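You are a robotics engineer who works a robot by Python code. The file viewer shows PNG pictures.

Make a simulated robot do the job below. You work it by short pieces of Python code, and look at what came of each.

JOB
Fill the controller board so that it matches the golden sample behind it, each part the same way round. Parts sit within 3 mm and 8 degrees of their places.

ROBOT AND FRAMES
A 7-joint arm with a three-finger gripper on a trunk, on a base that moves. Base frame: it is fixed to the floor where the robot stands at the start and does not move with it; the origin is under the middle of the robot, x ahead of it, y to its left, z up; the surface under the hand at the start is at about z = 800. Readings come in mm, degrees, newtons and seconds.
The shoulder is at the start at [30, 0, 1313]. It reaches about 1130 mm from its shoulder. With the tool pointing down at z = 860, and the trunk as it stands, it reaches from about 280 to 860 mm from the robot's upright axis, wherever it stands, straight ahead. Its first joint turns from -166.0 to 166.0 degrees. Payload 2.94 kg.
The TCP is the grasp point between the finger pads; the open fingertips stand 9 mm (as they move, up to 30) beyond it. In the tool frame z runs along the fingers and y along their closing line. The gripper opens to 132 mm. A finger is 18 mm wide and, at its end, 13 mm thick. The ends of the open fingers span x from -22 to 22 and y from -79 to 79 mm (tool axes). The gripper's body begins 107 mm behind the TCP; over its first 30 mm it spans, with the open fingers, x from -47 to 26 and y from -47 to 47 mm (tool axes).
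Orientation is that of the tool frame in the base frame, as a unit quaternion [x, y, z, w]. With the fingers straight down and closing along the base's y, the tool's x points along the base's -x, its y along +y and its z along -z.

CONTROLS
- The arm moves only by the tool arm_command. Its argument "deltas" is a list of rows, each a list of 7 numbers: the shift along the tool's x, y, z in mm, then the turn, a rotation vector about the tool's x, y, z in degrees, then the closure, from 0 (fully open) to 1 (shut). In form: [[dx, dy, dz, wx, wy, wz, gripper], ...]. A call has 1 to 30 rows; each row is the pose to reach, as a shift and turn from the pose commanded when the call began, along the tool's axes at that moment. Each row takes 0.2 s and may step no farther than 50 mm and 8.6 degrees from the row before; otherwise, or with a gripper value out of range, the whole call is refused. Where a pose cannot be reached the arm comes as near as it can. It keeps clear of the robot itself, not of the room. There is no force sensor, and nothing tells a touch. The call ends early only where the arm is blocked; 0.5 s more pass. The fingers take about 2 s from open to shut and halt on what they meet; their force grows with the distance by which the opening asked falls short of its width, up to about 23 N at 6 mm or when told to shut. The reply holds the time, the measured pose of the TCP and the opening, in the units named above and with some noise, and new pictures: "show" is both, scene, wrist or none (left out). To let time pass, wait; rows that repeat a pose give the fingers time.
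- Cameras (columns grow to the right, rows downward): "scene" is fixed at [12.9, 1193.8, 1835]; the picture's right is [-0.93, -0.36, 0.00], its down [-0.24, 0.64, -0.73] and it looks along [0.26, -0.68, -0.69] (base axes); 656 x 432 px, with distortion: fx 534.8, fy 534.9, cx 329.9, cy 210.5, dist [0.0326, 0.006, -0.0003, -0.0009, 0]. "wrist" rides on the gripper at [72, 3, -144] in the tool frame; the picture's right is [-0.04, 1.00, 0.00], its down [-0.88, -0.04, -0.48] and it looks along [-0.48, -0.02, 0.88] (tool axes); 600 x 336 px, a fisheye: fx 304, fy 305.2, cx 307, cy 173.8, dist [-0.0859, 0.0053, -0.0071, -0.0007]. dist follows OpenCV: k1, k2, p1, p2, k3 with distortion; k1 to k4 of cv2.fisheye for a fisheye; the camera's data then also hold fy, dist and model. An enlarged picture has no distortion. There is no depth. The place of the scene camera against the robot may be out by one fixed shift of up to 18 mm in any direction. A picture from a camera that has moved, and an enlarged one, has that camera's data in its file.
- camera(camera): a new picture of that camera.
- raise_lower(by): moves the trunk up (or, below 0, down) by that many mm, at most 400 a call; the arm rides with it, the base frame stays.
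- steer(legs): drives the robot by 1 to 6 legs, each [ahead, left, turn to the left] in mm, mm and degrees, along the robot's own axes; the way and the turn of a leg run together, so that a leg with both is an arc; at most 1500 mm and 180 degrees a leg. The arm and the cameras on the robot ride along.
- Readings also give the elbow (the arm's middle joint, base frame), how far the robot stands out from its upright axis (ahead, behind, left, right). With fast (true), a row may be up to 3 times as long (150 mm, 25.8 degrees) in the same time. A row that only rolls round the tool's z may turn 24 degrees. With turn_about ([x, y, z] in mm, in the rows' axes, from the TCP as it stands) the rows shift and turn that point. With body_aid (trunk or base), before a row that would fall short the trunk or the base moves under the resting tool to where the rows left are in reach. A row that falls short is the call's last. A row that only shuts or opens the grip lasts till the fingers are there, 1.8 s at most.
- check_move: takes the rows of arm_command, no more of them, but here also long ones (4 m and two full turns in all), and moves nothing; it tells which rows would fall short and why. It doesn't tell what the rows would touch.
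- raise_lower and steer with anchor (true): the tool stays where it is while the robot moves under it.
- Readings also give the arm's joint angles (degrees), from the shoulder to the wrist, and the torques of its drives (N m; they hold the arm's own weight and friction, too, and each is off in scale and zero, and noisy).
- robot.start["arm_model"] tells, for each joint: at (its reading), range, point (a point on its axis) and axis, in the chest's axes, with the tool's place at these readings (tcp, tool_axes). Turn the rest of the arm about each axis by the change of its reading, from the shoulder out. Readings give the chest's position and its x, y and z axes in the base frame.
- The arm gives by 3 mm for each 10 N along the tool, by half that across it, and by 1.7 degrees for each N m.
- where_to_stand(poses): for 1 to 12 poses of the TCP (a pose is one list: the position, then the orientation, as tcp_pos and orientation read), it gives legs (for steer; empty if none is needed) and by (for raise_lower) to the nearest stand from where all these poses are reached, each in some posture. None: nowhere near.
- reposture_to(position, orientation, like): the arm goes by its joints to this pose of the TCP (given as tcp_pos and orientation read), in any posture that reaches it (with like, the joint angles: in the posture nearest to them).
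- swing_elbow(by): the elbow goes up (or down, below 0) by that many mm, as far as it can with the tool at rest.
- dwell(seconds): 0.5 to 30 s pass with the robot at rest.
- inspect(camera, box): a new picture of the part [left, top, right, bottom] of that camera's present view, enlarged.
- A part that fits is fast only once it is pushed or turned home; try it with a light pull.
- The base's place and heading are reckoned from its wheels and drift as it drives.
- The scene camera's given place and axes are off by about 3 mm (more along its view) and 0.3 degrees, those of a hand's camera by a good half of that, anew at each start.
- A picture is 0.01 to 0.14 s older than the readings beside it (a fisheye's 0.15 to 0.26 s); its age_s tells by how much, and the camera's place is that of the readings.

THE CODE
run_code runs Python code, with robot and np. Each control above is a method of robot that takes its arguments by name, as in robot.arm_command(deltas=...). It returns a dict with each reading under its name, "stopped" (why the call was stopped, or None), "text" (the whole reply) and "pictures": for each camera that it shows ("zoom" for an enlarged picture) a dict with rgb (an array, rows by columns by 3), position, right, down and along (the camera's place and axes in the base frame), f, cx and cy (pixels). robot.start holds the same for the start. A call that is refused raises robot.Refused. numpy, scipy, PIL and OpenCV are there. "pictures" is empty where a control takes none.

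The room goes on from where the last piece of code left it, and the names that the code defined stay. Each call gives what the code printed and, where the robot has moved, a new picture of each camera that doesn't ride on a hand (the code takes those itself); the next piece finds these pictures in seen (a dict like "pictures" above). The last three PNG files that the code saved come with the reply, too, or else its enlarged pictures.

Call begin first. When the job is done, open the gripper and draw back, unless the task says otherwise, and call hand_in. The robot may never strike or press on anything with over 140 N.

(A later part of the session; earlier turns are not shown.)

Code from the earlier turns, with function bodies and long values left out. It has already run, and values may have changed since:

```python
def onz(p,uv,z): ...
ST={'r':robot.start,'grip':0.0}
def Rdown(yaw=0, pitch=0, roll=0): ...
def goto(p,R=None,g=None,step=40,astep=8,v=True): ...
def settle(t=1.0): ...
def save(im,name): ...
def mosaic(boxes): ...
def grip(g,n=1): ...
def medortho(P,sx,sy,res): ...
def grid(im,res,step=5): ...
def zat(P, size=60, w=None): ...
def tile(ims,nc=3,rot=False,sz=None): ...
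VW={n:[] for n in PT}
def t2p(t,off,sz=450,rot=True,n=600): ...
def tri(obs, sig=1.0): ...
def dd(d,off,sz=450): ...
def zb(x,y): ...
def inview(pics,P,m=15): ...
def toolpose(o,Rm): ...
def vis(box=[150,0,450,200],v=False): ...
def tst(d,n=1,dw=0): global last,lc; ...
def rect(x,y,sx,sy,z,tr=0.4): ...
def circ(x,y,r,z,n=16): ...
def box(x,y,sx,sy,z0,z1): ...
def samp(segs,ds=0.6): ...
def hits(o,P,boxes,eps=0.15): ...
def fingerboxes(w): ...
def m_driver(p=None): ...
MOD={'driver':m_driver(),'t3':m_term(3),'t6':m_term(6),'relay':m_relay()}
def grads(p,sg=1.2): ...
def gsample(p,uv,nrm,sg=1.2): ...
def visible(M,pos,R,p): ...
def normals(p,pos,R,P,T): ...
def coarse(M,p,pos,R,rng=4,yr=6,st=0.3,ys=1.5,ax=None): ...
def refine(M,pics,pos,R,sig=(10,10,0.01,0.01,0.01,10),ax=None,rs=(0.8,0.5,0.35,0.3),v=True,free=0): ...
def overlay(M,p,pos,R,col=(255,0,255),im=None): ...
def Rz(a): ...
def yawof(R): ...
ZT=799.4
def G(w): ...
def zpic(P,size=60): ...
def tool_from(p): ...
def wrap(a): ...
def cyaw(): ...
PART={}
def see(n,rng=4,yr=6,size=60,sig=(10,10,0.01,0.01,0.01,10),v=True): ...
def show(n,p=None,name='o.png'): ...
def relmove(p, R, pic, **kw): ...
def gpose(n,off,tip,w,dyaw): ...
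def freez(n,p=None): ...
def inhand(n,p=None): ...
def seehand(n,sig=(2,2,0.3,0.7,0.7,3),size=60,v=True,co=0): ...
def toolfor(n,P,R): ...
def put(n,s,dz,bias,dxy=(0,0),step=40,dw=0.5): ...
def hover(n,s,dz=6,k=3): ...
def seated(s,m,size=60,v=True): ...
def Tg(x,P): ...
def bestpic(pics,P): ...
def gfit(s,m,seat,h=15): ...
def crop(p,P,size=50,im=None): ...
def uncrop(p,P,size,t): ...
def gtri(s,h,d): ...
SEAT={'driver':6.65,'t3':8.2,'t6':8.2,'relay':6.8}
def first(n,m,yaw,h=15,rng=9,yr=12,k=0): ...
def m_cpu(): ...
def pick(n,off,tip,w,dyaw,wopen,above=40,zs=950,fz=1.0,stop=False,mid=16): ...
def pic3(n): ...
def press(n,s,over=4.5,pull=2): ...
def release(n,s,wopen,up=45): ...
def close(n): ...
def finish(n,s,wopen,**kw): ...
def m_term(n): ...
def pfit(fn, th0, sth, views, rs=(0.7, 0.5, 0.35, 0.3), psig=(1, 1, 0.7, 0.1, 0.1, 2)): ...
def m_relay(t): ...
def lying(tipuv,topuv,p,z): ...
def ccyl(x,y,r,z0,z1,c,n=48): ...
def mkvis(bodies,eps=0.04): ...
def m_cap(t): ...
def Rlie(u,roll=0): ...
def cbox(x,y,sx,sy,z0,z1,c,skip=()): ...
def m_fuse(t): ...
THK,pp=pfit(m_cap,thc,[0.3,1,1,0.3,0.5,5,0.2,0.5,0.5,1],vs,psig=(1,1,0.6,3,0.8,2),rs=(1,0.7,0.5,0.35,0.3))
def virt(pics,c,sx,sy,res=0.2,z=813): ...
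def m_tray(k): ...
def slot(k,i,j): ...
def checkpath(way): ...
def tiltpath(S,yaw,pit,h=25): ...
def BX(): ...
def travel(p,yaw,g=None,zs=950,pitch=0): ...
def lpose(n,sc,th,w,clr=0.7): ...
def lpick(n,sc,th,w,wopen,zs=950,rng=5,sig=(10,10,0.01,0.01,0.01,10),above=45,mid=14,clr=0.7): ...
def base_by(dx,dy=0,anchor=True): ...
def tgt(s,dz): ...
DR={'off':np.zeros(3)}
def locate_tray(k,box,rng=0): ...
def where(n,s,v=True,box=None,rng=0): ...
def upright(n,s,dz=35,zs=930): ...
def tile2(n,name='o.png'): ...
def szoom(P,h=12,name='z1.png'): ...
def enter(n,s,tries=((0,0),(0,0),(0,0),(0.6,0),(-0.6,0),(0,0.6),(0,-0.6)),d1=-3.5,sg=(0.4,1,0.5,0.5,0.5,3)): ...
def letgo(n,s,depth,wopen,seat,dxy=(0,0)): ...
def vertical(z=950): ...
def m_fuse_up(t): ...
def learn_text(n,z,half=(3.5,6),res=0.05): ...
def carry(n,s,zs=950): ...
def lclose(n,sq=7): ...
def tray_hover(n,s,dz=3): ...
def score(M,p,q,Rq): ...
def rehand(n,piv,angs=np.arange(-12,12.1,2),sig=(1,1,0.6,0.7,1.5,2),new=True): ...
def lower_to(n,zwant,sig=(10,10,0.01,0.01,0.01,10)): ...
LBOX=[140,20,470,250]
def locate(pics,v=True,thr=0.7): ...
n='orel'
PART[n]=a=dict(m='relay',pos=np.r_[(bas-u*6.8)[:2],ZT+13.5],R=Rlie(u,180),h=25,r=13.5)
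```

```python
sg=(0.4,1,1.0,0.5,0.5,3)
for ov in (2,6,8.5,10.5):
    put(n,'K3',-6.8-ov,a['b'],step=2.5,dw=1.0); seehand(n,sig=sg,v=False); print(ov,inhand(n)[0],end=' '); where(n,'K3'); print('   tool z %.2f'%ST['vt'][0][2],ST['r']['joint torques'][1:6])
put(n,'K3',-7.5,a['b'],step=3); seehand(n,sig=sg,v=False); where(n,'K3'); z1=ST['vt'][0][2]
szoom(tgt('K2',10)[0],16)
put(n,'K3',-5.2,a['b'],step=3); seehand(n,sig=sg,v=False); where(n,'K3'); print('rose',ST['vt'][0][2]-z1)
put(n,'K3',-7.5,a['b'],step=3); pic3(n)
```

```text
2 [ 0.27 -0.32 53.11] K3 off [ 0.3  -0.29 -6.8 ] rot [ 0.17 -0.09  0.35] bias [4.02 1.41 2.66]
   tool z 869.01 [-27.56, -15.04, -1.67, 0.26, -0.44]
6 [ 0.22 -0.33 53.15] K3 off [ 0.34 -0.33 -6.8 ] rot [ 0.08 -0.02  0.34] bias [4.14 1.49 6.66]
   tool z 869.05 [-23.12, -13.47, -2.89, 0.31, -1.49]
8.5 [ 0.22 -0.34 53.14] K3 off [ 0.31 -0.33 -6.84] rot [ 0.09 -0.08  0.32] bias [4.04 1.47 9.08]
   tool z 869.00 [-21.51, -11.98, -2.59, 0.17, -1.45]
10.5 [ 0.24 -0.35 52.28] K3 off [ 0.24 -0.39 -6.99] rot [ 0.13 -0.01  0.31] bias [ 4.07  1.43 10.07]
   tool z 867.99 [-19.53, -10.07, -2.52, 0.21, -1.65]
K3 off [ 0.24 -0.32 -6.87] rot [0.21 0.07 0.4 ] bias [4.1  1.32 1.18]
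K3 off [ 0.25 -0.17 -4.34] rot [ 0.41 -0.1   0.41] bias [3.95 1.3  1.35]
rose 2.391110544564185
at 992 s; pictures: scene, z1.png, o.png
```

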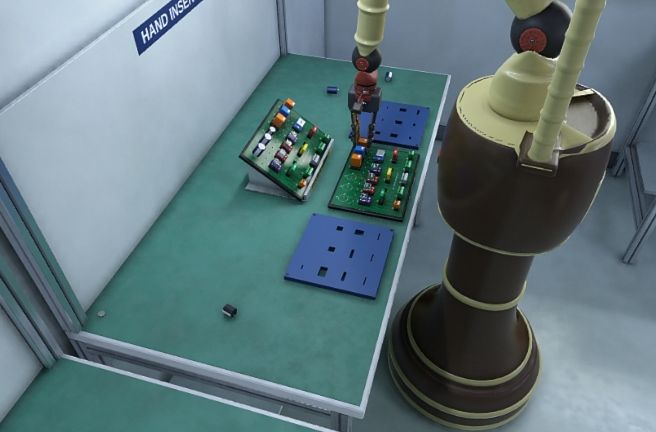

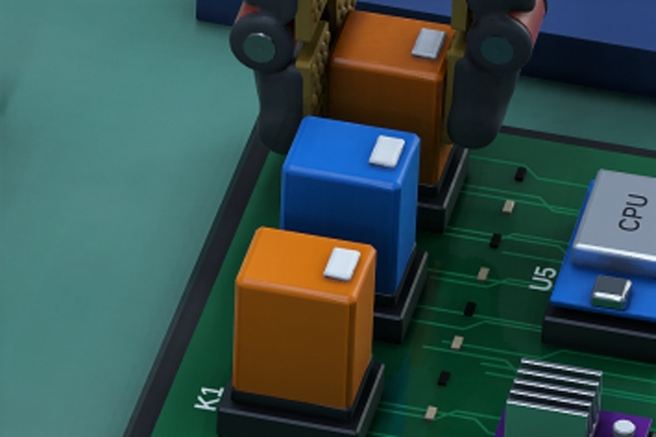

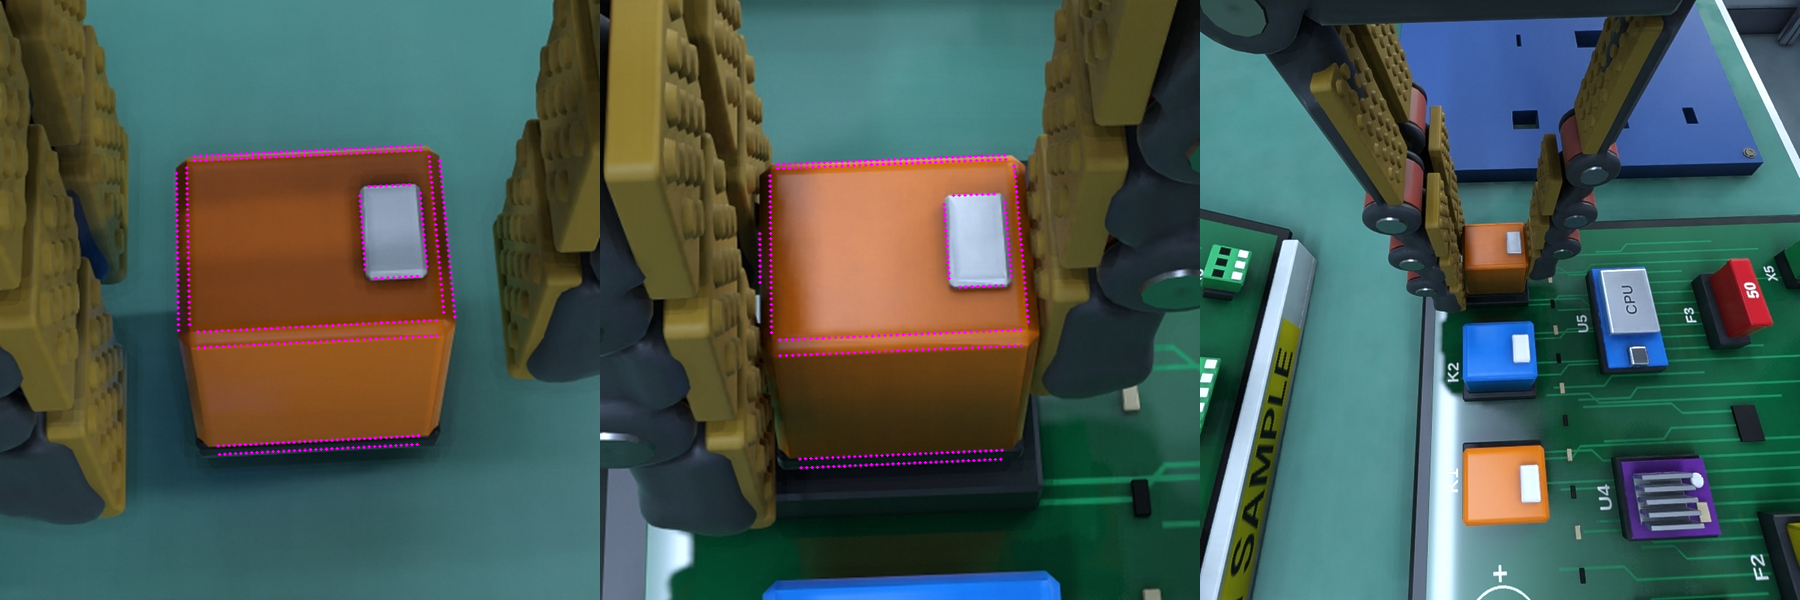

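```python
put(n,'K3',5,a['b'],step=3); seehand(n,sig=sg); where(n,'K3'); szoom(tgt('K3',10)[0],14)
a['b']=hover(n,'K3',3,2)
if enter(n,'K3'):
    for dz in (-5.5,-7.5,-11.5):
        put(n,'K3',dz,a['b'],step=2,dw=1.0); seehand(n,sig=sg,v=False); print(dz,end=' '); where(n,'K3'); z1=ST['vt'][0][2]
    for dz in (-8,-6.6,-5.6):
        put(n,'K3',dz,a['b'],step=1.5); seehand(n,sig=sg,v=False); print(dz,end=' '); where(n,'K3'); print('  rose %.2f'%(ST['vt'][0][2]-z1),a['b'][0])
pic3(n)
```

```text
fit n 346/352 med 0.065 d [ 0.06  0.01 -0.02  0.    0.13  0.01]
inhand (array([ 0.5 , -0.28, 52.04]), array([ -0.97,   0.9 , -89.89]))
K3 off [ 0.94 -1.41  5.67] rot [ 0.07 -0.18  0.4 ] bias [4.62 0.51 1.27]
K3 off [0.37 1.1  8.12] rot [ 0.09 -0.11 -0.08] bias [4.82 1.54 0.39]
K3 off [-1.18 -0.15  4.78] rot [ 0.1   0.19 -0.14] bias [3.83 1.23 0.68]
K3 off [-0.17  0.36  2.63] rot [ 0.11  0.19 -0.16] bias [3.82 1.5  0.31]
enter K3 off [ 0.28 -0.12 -2.72] rot [-0.16 -0.2   0.31] bias [3.92 1.38 1.23]
-5.5 K3 off [ 0.29 -0.13 -4.31] rot [-0.11 -0.31  0.34] bias [3.83 1.33 1.65]
-7.5 K3 off [ 0.3  -0.24 -6.35] rot [-0.21 -0.34  0.36] bias [3.82 1.32 1.68]
-11.5 K3 off [ 0.16 -0.07 -6.34] rot [ 0.08 -0.19  0.3 ] bias [3.77 1.4  5.62]
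-8 K3 off [ 0.12 -0.06 -6.35] rot [ 0.18 -0.19  0.28] bias [3.76 1.22 2.16]
  rose 0.01 [3.82 1.36 0.49]
-6.6 K3 off [ 0.13 -0.08 -6.36] rot [ 0.11 -0.22  0.3 ] bias [3.73 1.31 0.74]
  rose 0.00 [3.82 1.36 0.49]
-5.6 K3 off [ 0.14 -0.07 -6.41] rot [ 0.19 -0.21  0.26] bias [ 3.75  1.19 -0.28]
  rose -0.01 [3.82 1.36 0.49]
at 1007 s; pictures: scene, z1.png, o.png
```

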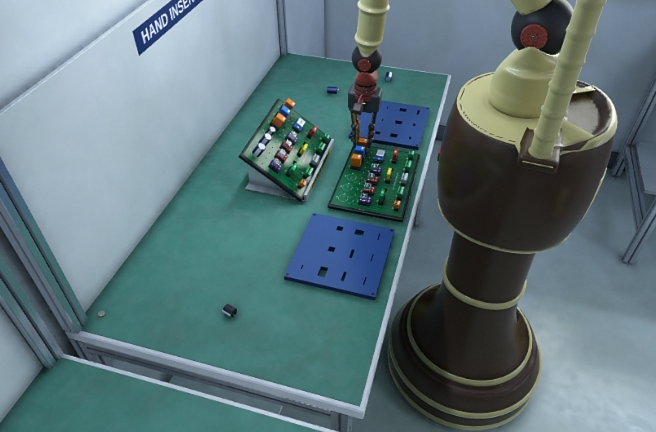

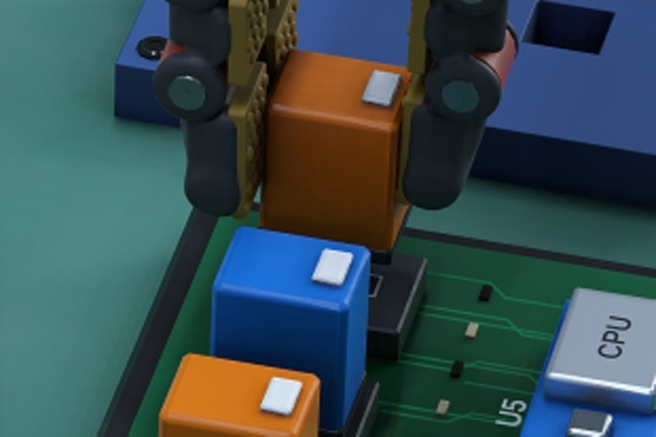

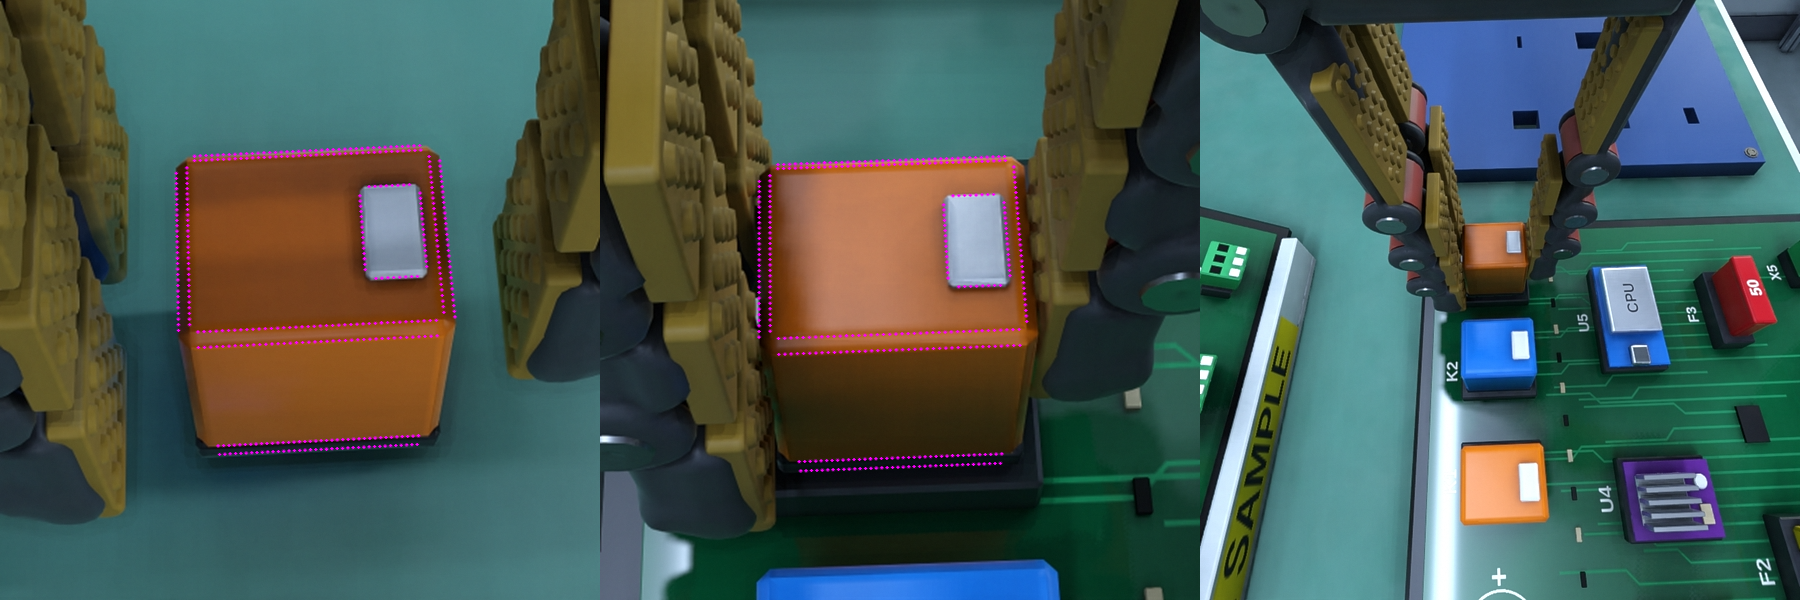

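```python
put(n,'K3',-7.3,a['b'],step=1.5); release(n,'K3',37)
def press(n,s,over=4.5,pull=1.2):
    a=PART[n]; se=SEAT[a['m']]; sg=(0.5,1,0.7,0.5,0.5,3)
    put(n,s,-se-over,a['b'],step=2,dw=1.0); seehand(n,sig=sg,v=False); print('push',end=' '); e1,_=where(n,s); z1=ST['vt'][0][2]; ov=e1[2]+se+over
    put(n,s,e1[2]-1,a['b'],step=1.5)
    put(n,s,e1[2]+pull,a['b'],step=1.2); seehand(n,sig=sg,v=False); print('pull',end=' '); e2,_=where(n,s); z2=ST['vt'][0][2]
    print('overtravel %.1f, tool rose %.2f under a pull of %.1f mm (by bias %.1f)'%(ov,z2-z1,pull,a['b'][0][2]-ST['bias'][0][2]))
    put(n,s,e1[2]-1,a['b'],step=3)
    return e1[2],z2-z1
def finish(n,s,wopen,**kw):
    if enter(n,s):
        z,rose=press(n,s,**kw)
        if rose<0.4 and z<-SEAT[PART[n]['m']]+1.6: release(n,s,wopen); return True
    print('NOT DONE'); pic3(n); return False
n='blk'; a=PART[n]; a['r']=11; a['pos'][2]=ZT+11
P,R,yaw=lpose(n,27.5,12,22); print(P,yaw)
travel([400,250,980],20,zs=980,g=G(36))
print(checkpath([(np.r_[P[:2]-60,950],Rdown(100)),(np.r_[P[:2],900],R),(P+[5,5,0],R)]))
```

```text
K3 seat [-0.06 -0.1  -6.37] [-0.01  0.06  0.24] score 2.72
[519.81 578.5  833.55] 166.79394530889607
every row is in reach
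at 1016 s; pictures: scene, o.png
```

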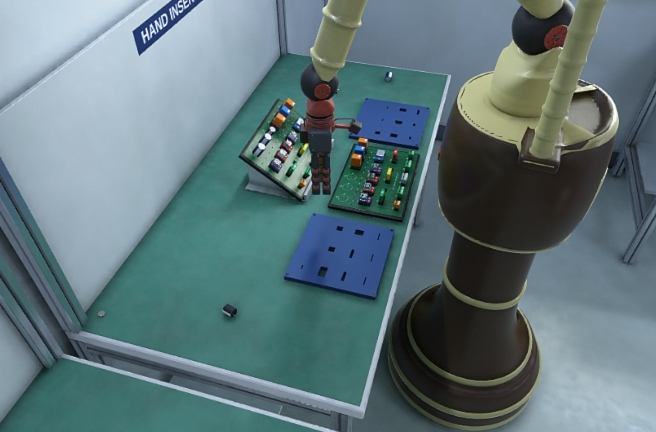

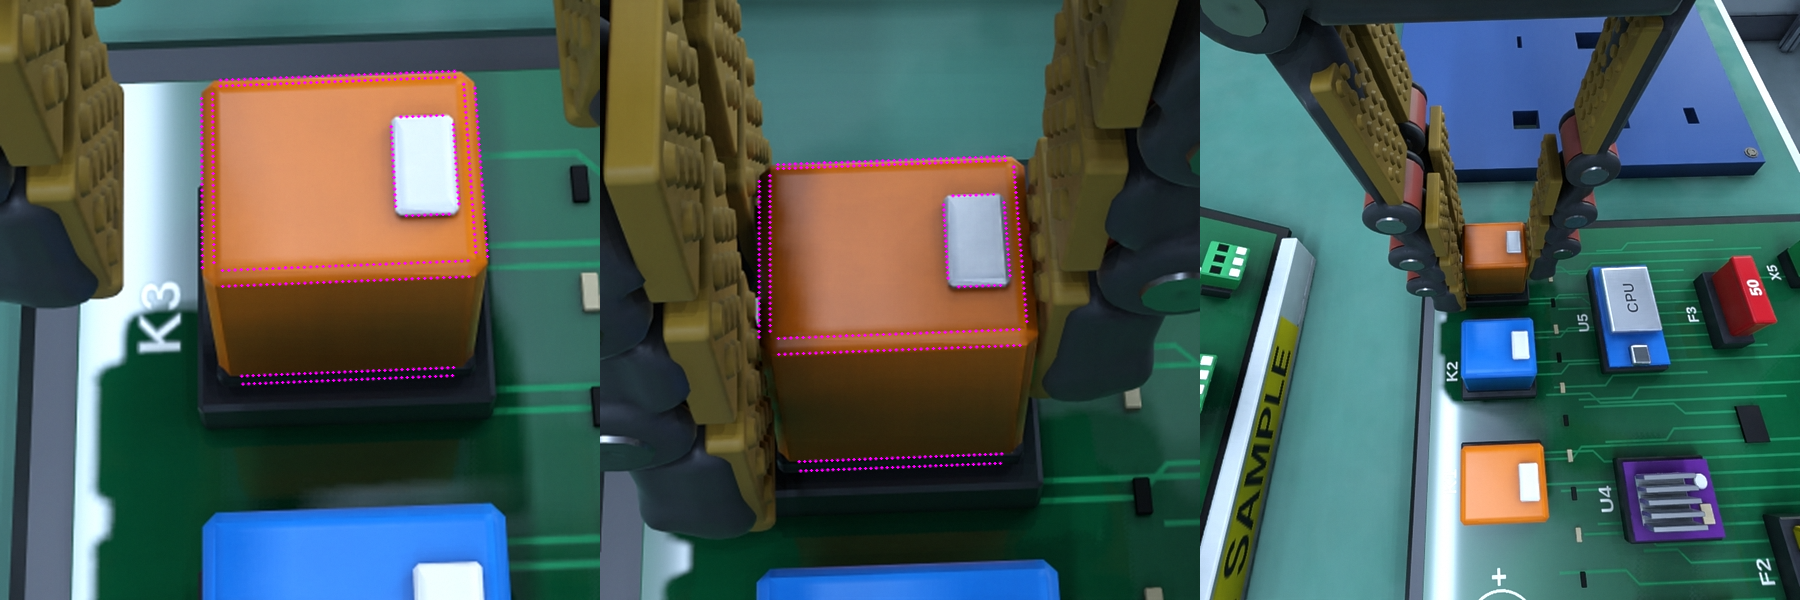

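```python
THK[6]=0.75; MOD['capk']=m_cap(THK)
lpick(n,28,9,22,35,rng=8,above=45,mid=26,clr=1.2)
```

```text
blk [484.76 585.81 810.4 ] grasp err [ 0.49 -0.07 -0.7 ] freez [ 0.08 -0.13  1.28  0.76]
pre (array([-28.98,   0.12,  27.74]), array([-117.19,   -0.14,  136.41]))
at 1027 s; pictures: scene, o.png
```

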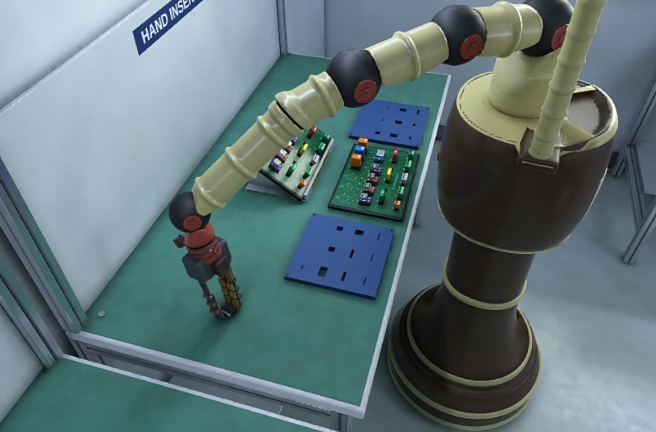

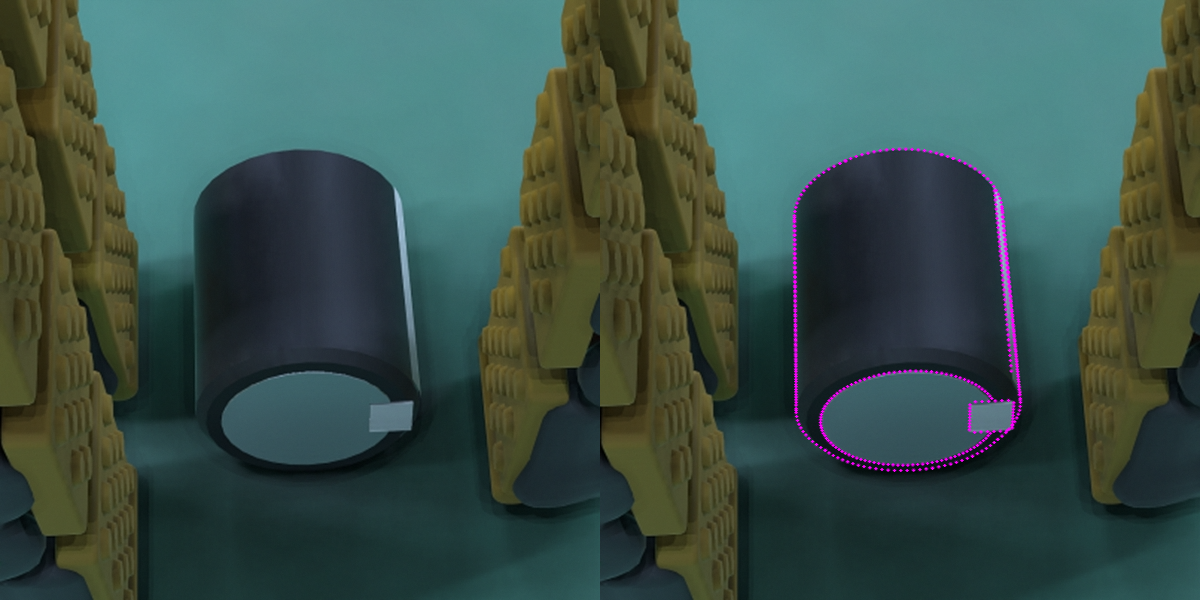

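```python
SGC=(1,1,0.4,3,0.5,2)
def lclose(n,sq=7,sig=SGC):
    a=PART[n]; grip(G(a['w']-sq)); settle(0.5); print('width',ST['r']['gripper_width'])
    seehand(n,sig=(1,2,0.4,4,0.3,3),co=2)
    goto(ST['cmd'][0]+[0,0,20],step=7,v=False); settle(0.5); seehand(n,sig=sig,co=1.5); print('width',ST['r']['gripper_width'])
lclose(n); im1=overlay(MOD[a['m']],a['pic'],a['pos'],a['R'])
travel([320,330,910],165,zs=900,pitch=0); base_by(-200); seehand(n,sig=SGC,co=1.5)
s=('L',1,0,0); print(checkpath(tiltpath(slot('L',1,0),184,81)[1:]))
save(tile([im1,overlay(MOD[a['m']],a['pic'],a['pos'],a['R'])],2,True),'o.png')
```

```text
width 21.7
fit n 339/344 med 0.061 d [ 0.14  0.44 -0.46 -0.21 -0.1  -0.79]
inhand (array([-28.45,  -0.54,  27.28]), array([ 117.07,    0.61, -136.03]))
fit n 353/354 med 0.057 d [ 0.08 -0.06 -0.15  0.37 -0.18 -0.05]
inhand (array([-28.37,  -0.6 ,  27.13]), array([ 117.47,    1.  , -136.06]))
width 21.7
base [-252.8, 1.9, -1.1] tcp [323.3 330.5 911.7] [-32.0, 45.3, 27.3, 77.9, 0.0, 29.0, -133.8]
fit n 348/351 med 0.050 d [ 0.12  0.57  0.08  0.17  0.17 -1.38]
inhand (array([-28.25,  -0.63,  27.2 ]), array([ 117.29,    1.34, -136.25]))
every row is in reach
at 1040 s; pictures: scene, o.png
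```

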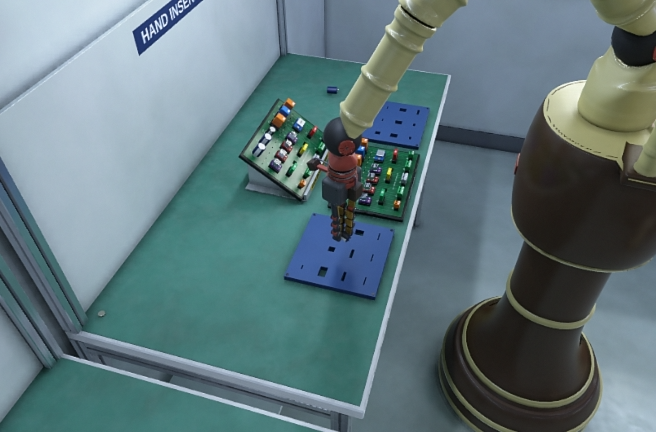

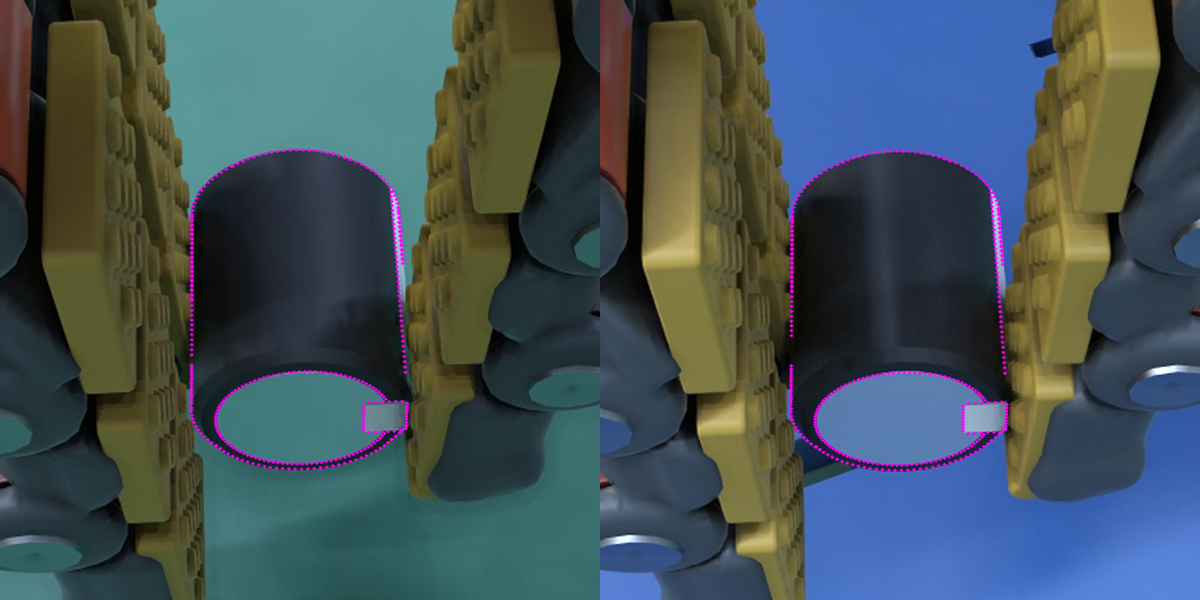

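```python
SGL=SGC
upright(n,s); rehand(n,20,np.arange(-6,6.1,2),sig=(1,1,0.4,3,1,2)); tray_hover(n,s); szoom(tgt(s,12)[0],12)
```

```text
every row is in reach
tcp [273.9 316.7 880.9] err [-0.82 -0.35  1.46] rot [-0.    0.07 -0.13] w 22.0 q [-53.7, 39.8, 81.9, 55.7, -130.2, 79.8, -2.6]
[(-6.0, 2.88), (-4.0, 2.97), (-2.0, 3.19), (0.0, 3.25), (2.0, 3.16), (4.0, 3.0), (6.0, 2.92)]
fit n 369/372 med 0.047 d [ 0.03  0.52 -0.14 -0.49 -0.07 -1.03]
score 3.3674344623694865 (array([-28.22,  -0.7 ,  27.06]), array([ 116.91,    1.23, -135.67]))
fit n 372/375 med 0.050 d [-0.   -0.61  0.11  0.01 -0.04  1.4 ]
inhand (array([-28.22,  -0.71,  27.17]), array([ 117.02,    1.14, -135.69]))
fit n 1684/1812 med 0.065 d [-0.05 -0.68  0.18  0.29  0.12  0.15]
('L', 1, 0, 0) off [-2.85  2.39 34.99] rot [ 0.06  0.19 -0.52] bias [-2.93  2.22  0.  ]
fit n 1776/1826 med 0.067 d [-1.06 -0.81  0.78  0.35  0.03  0.27]
('L', 1, 0, 0) off [-0.11  0.59 19.07] rot [ 0.08 -0.2  -0.06] bias [-3.19  2.78  0.99]
('L', 1, 0, 0) off [ 0.6 -0.4  8.1] rot [-0.09  0.29 -0.18] bias [-2.42  2.55  0.2 ]
('L', 1, 0, 0) off [ 0.23 -0.56  6.23] rot [ 0.01 -0.11  0.29] bias [-2.2   1.88  0.39]
('L', 1, 0, 0) off [-0.64 -0.38  4.23] rot [-0.06 -0.04 -0.18] bias [-2.84  1.57  0.1 ]
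('L', 1, 0, 0) off [-0.39 -0.74  3.26] rot [-0.07 -0.03 -0.19] bias [-2.88  1.07  0.49]
fit n 362/369 med 0.056 d [-0.03 -0.06 -0.01  0.24  0.05  0.22]
inhand (array([-28.25,  -0.77,  27.16]), array([ 116.96,    1.64, -135.72]))
('L', 1, 0, 0) off [-0.4  -0.69  3.22] rot [ 0.19 -0.07  0.01] bias [-2.87  1.07  0.49]
at 1053 s; pictures: scene, o.png, z1.png
```

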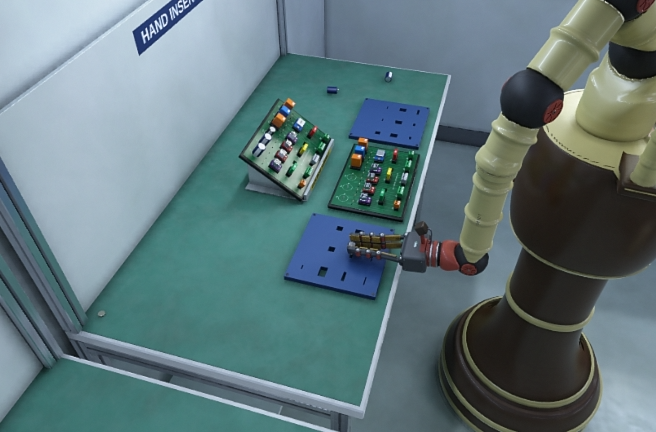

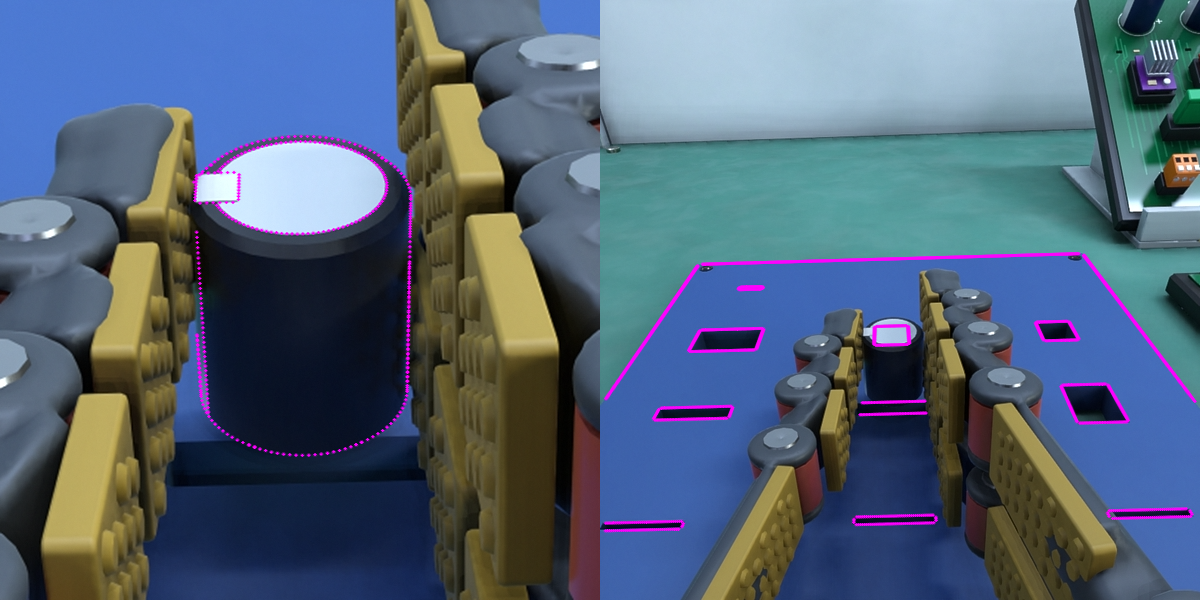

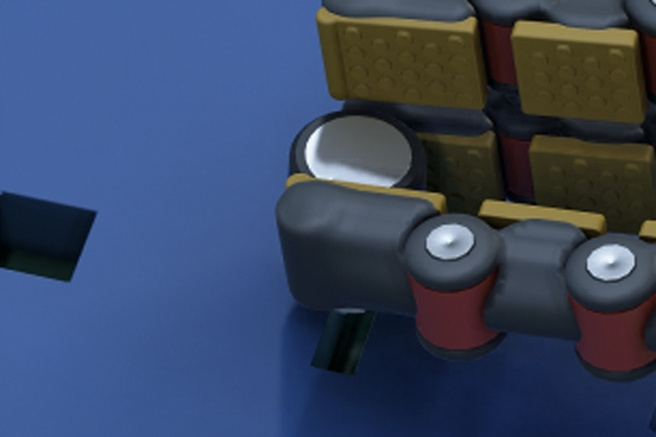

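```python
put(n,s,-2,a['b'],step=2.5); where(n,s)
im=letgo(n,s,5.0,36,5.7); save(im,'z1.png'); vertical()
a['h']=22; a['pos']=a['pos']+DR['L']*[1,1,0]
def cpick(n,tip,w,wopen):
    a=PART[n]; a['w']=w; P,R=gpose(n,(0,0),tip,w,-90)
    travel(P+[0,0,40],wrap(yawof(a['R'])-90),g=G(wopen),zs=950); p=see(n,5,12,v=False); p=see(n,1,4,v=False); print(a['pos'],yawof(a['R']))
    pick(n,(0,0),tip,w,-90,wopen,above=30,zs=800,fz=0.5,stop=True,mid=18); save(tile([a['pic']['rgb'],a['pre']],2,True),'o.png')
cpick(n,14,21.3,35)
```

```text
('L', 1, 0, 0) off [ 0.67  0.17 -2.52] rot [ 0.21 -0.08  0.01] bias [-2.02  1.59 -0.23]
('L', 1, 0, 0) off [-0.14 -0.1  -4.96] rot [ 0.19 -0.1   0.  ] bias [-2.82  1.28  0.32]
[298.15 315.   806.75] 4.269362800624771
blk [299.34 315.17 806.75] yaw 4.4 grasp err [-0.27  0.05  1.23] freez [-0.67 -1.58 -0.29 -1.08]
pre (array([ 0.28, -0.22, 42.76]), array([ -0.13,   0.44, -89.88]))
at 1079 s; pictures: scene, z1.png, o.png
```

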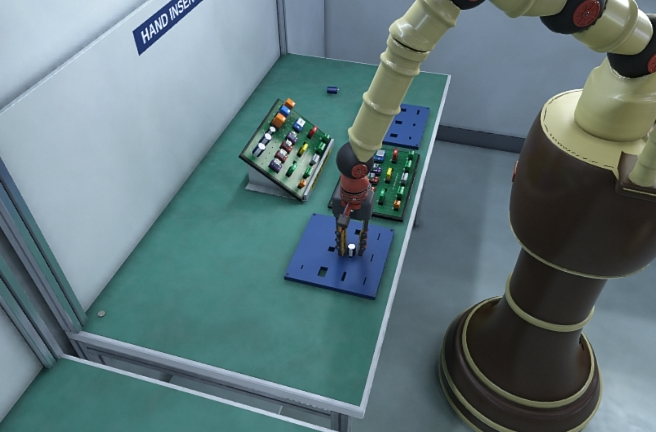

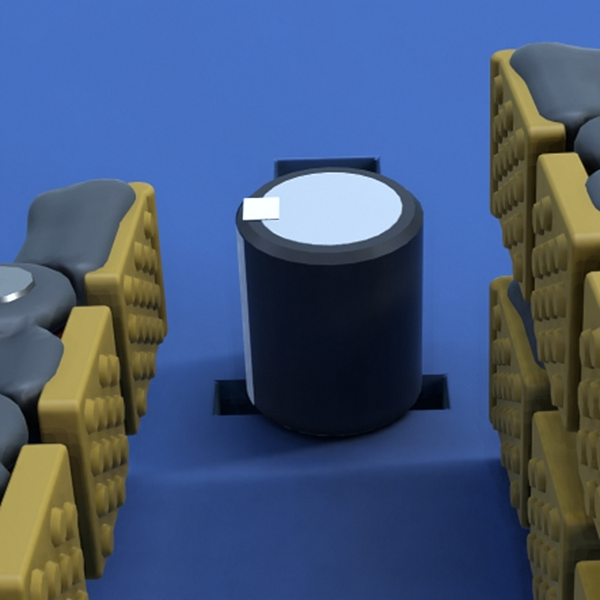

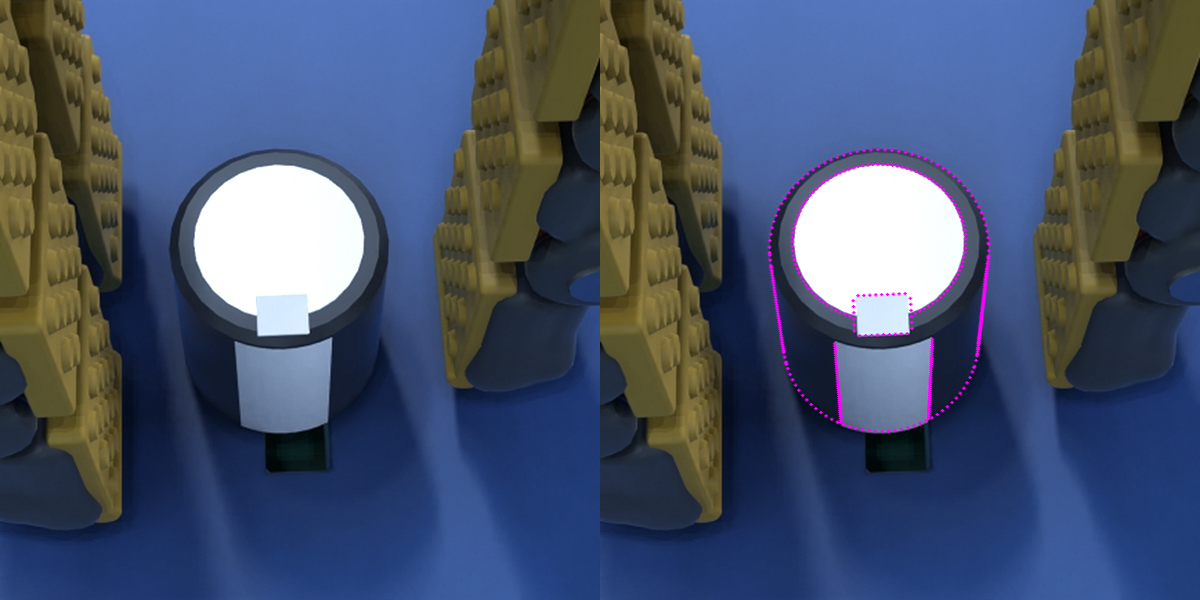

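```python
THK[9]=5.05; MOD['capk']=m_cap(THK); SEAT['capk']=5.7
SG=(0.5,1,1.0,0.5,0.5,4)
close(n); carry(n,'C3',zs=960); locate(mosaic([LBOX]))
for s_ in ('C3',): gfit(s_,'capk',5.7,28)
```

```text
width 21.3
(array([ 0.74,  0.08, 42.84]), array([ -0.25,   0.51, -90.63]))
fit n 291/292 med 0.075 d [-0.03  0.01  0.31 -0.03  0.25 -0.01]
inhand (array([ 0.7 ,  0.09, 43.15]), array([ -0.48,   0.68, -90.64]))
width 21.3
fit n 288/289 med 0.054 d [-0.15  0.01  0.39 -0.05  0.35 -0.96]
inhand (array([ 0.56,  0.09, 43.55]), array([ -0.78,   0.93, -94.6 ]))
C3 off [ 2.21  3.   35.42] rot [ 1.12 -0.1   3.86] bias [1.97 2.7  0.8 ]
C3 off [ 0.45 -1.03  9.5 ] rot [-0.26  0.07 -0.16] bias [2.53 1.9  0.3 ]
C3 off [0.86 0.22 7.58] rot [ 0.32 -0.18 -0.17] bias [3.26 1.93 0.89]
C3 off [-0.13  0.1   4.79] rot [-0.35  0.22  0.36] bias [3.27 2.3  0.17]
C3 off [-0.6   0.15  3.61] rot [ 0.2  -0.03 -0.15] bias [2.64 2.06 0.14]
fit n 288/289 med 0.051 d [ 0.02 -0.03  0.25  0.05  0.29  0.05]
inhand (array([ 0.58,  0.06, 43.79]), array([ -0.98,   1.19, -94.55]))
C3 off [-0.63  0.16  3.37] rot [ 0.49 -0.   -0.2 ] bias [2.64 2.06 0.14]
locate n 17 good 17 med 0.027 corr [-0.02 -0.08 -0.21] [ 1.9   3.57 -0.56]
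C3 golden [-0.42  0.04 -6.19] [-0.11  0.87 -1.13]
at 1092 s; pictures: scene, o.png
```

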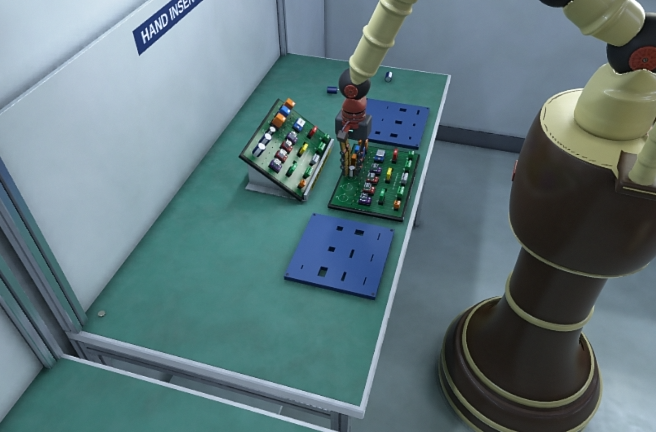

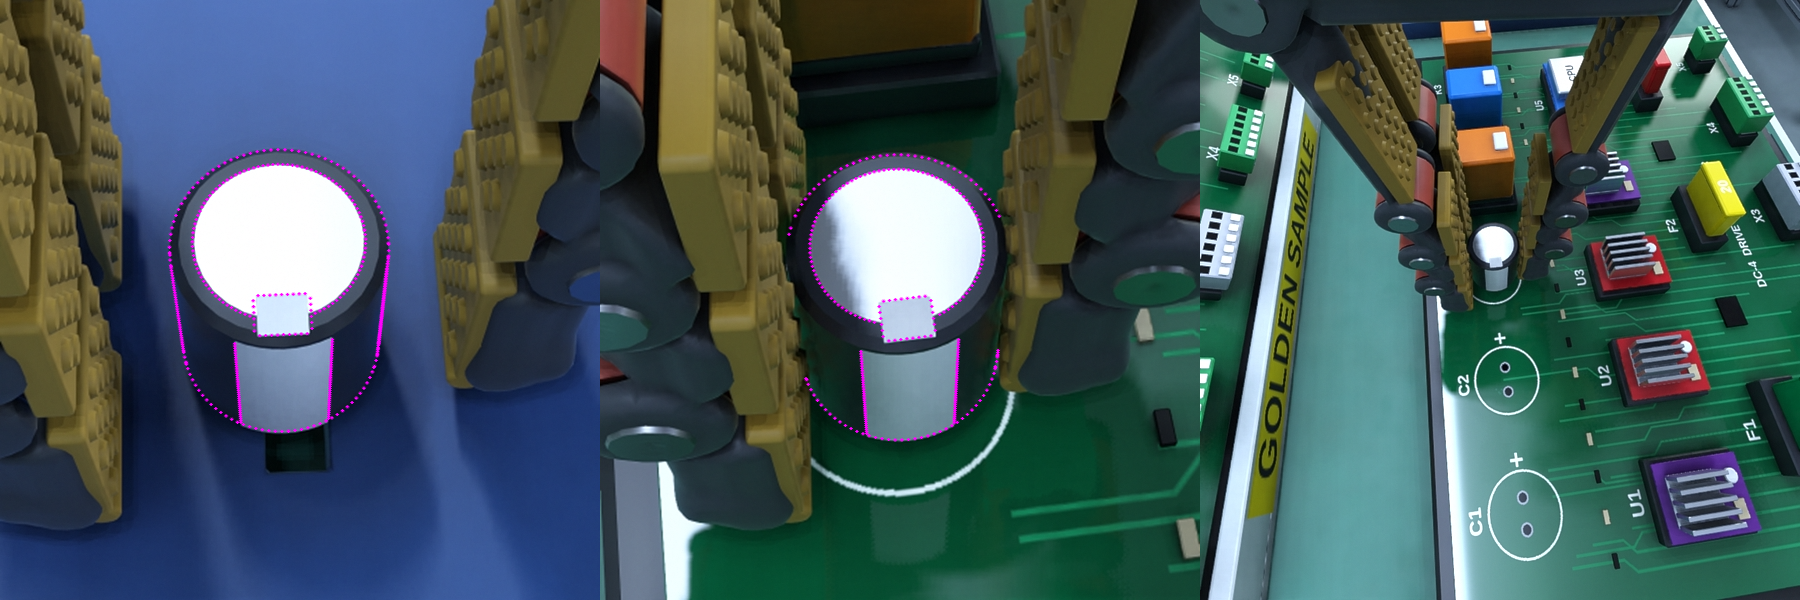

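```python
finish(n,'C3',32)
```

```text
enter C3 off [-0.19  0.41 -1.92] rot [ 0.08 -0.09 -0.15] bias [2.77 2.53 2.09]
enter C3 off [-0.07  0.04 -3.13] rot [-0.34 -0.06  0.36] bias [2.68 2.5  0.98]
push C3 off [-0.01 -0.35 -6.62] rot [ 0.1  -0.13  0.35] bias [2.72 1.96 4.04]
pull C3 off [-0.02 -0.33 -6.62] rot [ 0.45 -0.06  0.42] bias [ 2.74  1.7  -0.67]
overtravel 3.6, tool rose -0.00 under a pull of 1.2 mm (by bias 1.2)
C3 seat [ 0.07 -0.01 -6.35] [ 0.78 -0.19  0.45] score 3.38
at 1105 s; pictures: scene, o.png
```

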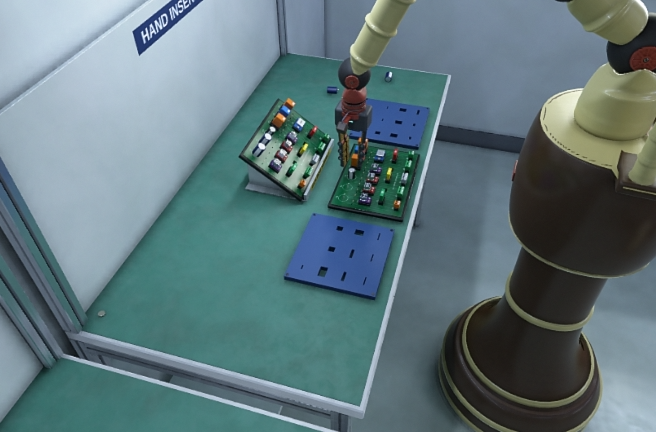

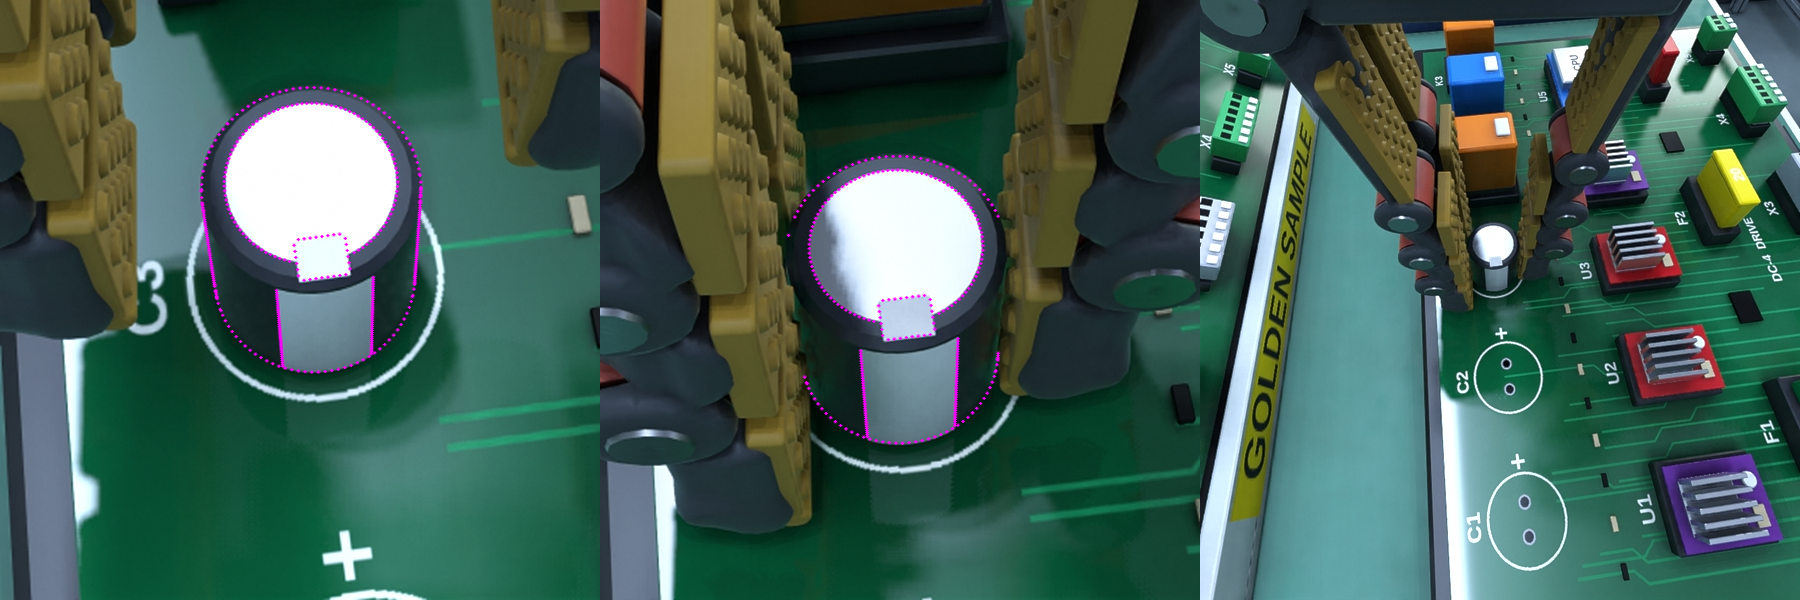

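```python
thb=[12.5,5.7,41,1,10.1,25.5,0.75,7.4,11.6,5.05]
def capinit(n,top,bot,off,roll):
    p=VW[n][0]; t=onz(p,t2p(top,np.array(off),500),ZT+12.5); b_=onz(p,t2p(bot,np.array(off),500),ZT+12.5); u=(t-b_)/np.linalg.norm(t-b_); print(n,np.linalg.norm(t-b_),np.degrees(np.arctan2(u[1],u[0])))
    PART[n]=dict(m='capb',pos=t-u*41,R=Rlie(u,roll),h=23,r=12.5)
capinit('cap1',(1172,180),(1291,331),(1000,0),0); capinit('cap2',(1187,835),(1310,700),(1000,500),-90)
vs=[]
for n,ks in (('cap1',(0,)),('cap2',(0,2))):
    a=PART[n]
    for k in ks:
        p=VW[n][k]; best=max((coarse(m_cap(thb),p,a['pos'],a['R']*Rz(r),4,6,0.4,2)+(r,) for r in (0,180)),key=lambda r:r[2]); print(n,best[0],best[2],best[3]); vs.append((p,best[0],best[1]))
THB,pp=pfit(m_cap,thb,[0.4,0.3,1.5,0.3,0.5,3,0.05,0.5,0.5,0.3],vs,psig=(1,1,0.6,2,2,2),rs=(1.2,0.8,0.5,0.35,0.3))
MOD['capb']=m_cap(THB); SEAT['capb']=6.2
PART['cap1'].update(pos=pp[0][0],R=pp[0][1]); PART['cap2'].update(pos=pp[1][0],R=pp[1][1])
for q,Rq in pp: print(q,Rq.apply([0,0,1]),Rq.apply([0,1,0]))
save(tile([overlay(MOD['capb'],v[0],*q) for v,q in zip(vs,pp)],3,True),'o.png')
gfit('C2','capb',6.2,38);gfit('C1','capb',6.2,38)
```

```text
cap1 35.50941387843559 13.23561857515094
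cap2 36.16787979393209 98.63581700743582
cap1 [ 598.68 -416.15  811.9 ] 2.8956515885308174 0
cap2 [ 459.03 -596.25  811.9 ] 2.840374577419769 180
cap2 [ 460.63 -597.05  811.9 ] 2.471674527271422 180
theta [12.47  5.53 41.24  0.95 10.12 22.68  0.76  7.43 10.9   5.11] med 0.050213551415872394
[ 598.02 -416.52  813.02] [0.98 0.22 0.01] [ 0.22 -0.98  0.02]
[ 458.91 -596.68  811.03] [-0.17  0.99 -0.02] [ 0.03 -0.01 -1.  ]
[ 460.47 -597.33  811.84] [-0.17  0.98 -0.02] [-0.   -0.02 -1.  ]
C2 golden [-1.27 -0.27 -6.98] [-0.63  2.38  2.02]
C1 golden [-1.28 -0.61 -6.61] [-1.01  2.26  0.87]
at 1105 s; pictures: o.png
```

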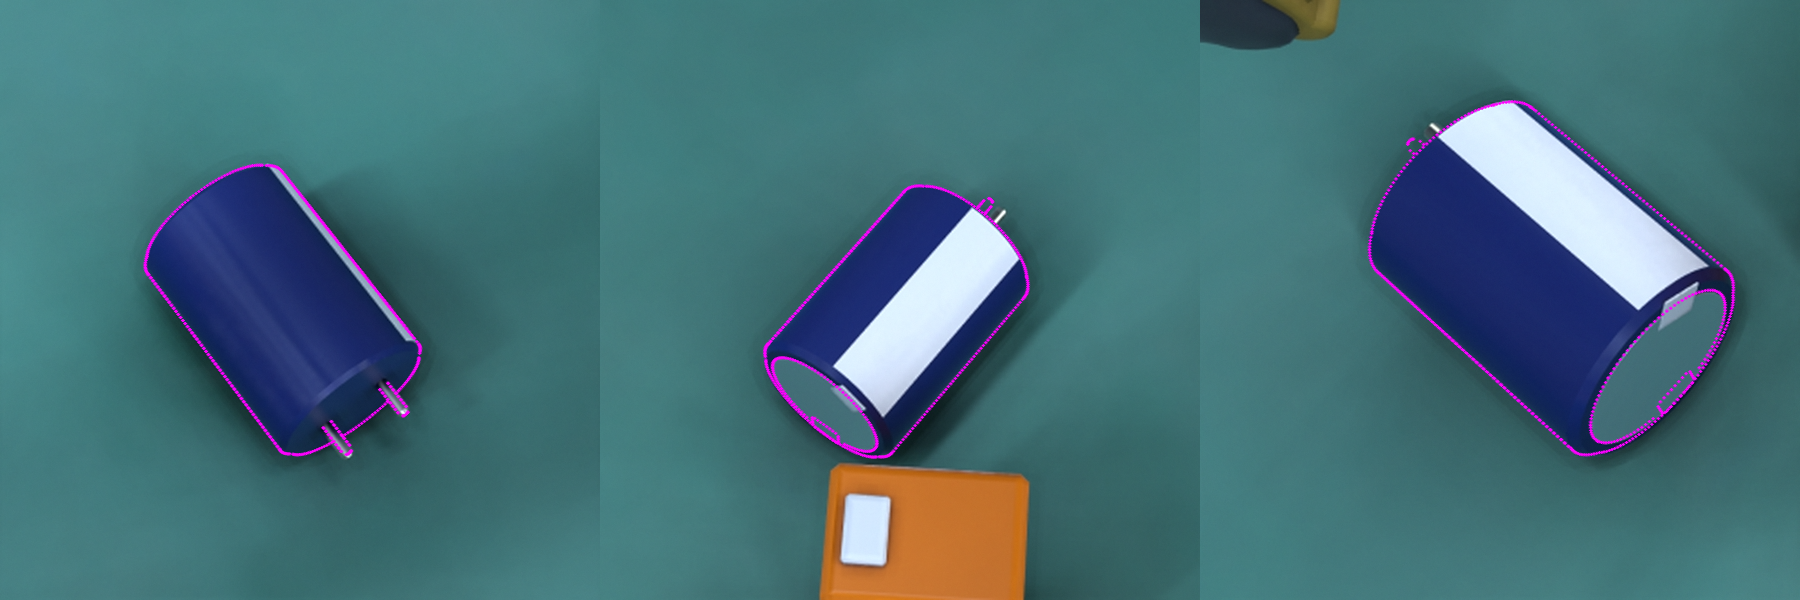

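```python
a=PART['cap2']; u=a['R'].apply([0,0,1]); vs=[(VW['cap1'][0],PART['cap1']['pos'],PART['cap1']['R'])]
for k in (0,2):
    p=VW['cap2'][k]; res=[coarse(MOD['capb'],p,np.r_[a['pos'][:2],ZT+12.5],Rlie(u,r),2.4,1.5,0.3,1.5)+(r,) for r in range(-130,-50,3)]; best=max(res,key=lambda r:r[2]); print(best[0],best[2],best[3]); vs.append((p,best[0],best[1]))
THB,pp=pfit(m_cap,THB,[0.2,0.3,1,0.2,0.3,3,0.05,0.5,0.5,0.3],vs,psig=(1,1,0.6,2,2,2),rs=(0.8,0.5,0.35,0.3))
MOD['capb']=m_cap(THB); a.update(pos=pp[1][0],R=pp[1][1])
for q,Rq in pp: print(q,Rq.apply([0,0,1]),Rq.apply([0,1,0]))
save(tile([overlay(MOD['capb'],v[0],*q) for v,q in zip(vs,pp)],3,True),'o.png')
for i,j in ((0,-1),(0,0),(0,1),(2,1)): print(i,j,slot('R',i,j))
print(checkpath(tiltpath(slot('R',0,-1),-176,78)[1:]))
```

```text
[ 458.31 -596.08  811.9 ] 3.217231986052285 -121
[ 460.11 -596.98  811.9 ] 2.853280208978571 -118
theta [12.44  5.65 41.58  1.05 10.   25.41  0.74  7.26 11.77  5.13] med 0.0431107796210446
[ 597.43 -416.5   813.57] [0.97 0.22 0.02] [ 0.22 -0.97  0.01]
[ 458.81 -596.6   811.29] [-0.17  0.99 -0.  ] [-0.51 -0.09  0.85]
[ 460.45 -596.95  812.37] [-0.17  0.99 -0.  ] [-0.52 -0.09  0.85]
0 -1 [ 293.58 -375.34  812.21]
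0 0 [ 288.04 -297.54  812.21]
0 1 [ 282.5  -219.74  812.21]
2 1 [ 389.23 -212.14  812.21]
every row is in reach
at 1105 s; pictures: scene, o.png
```

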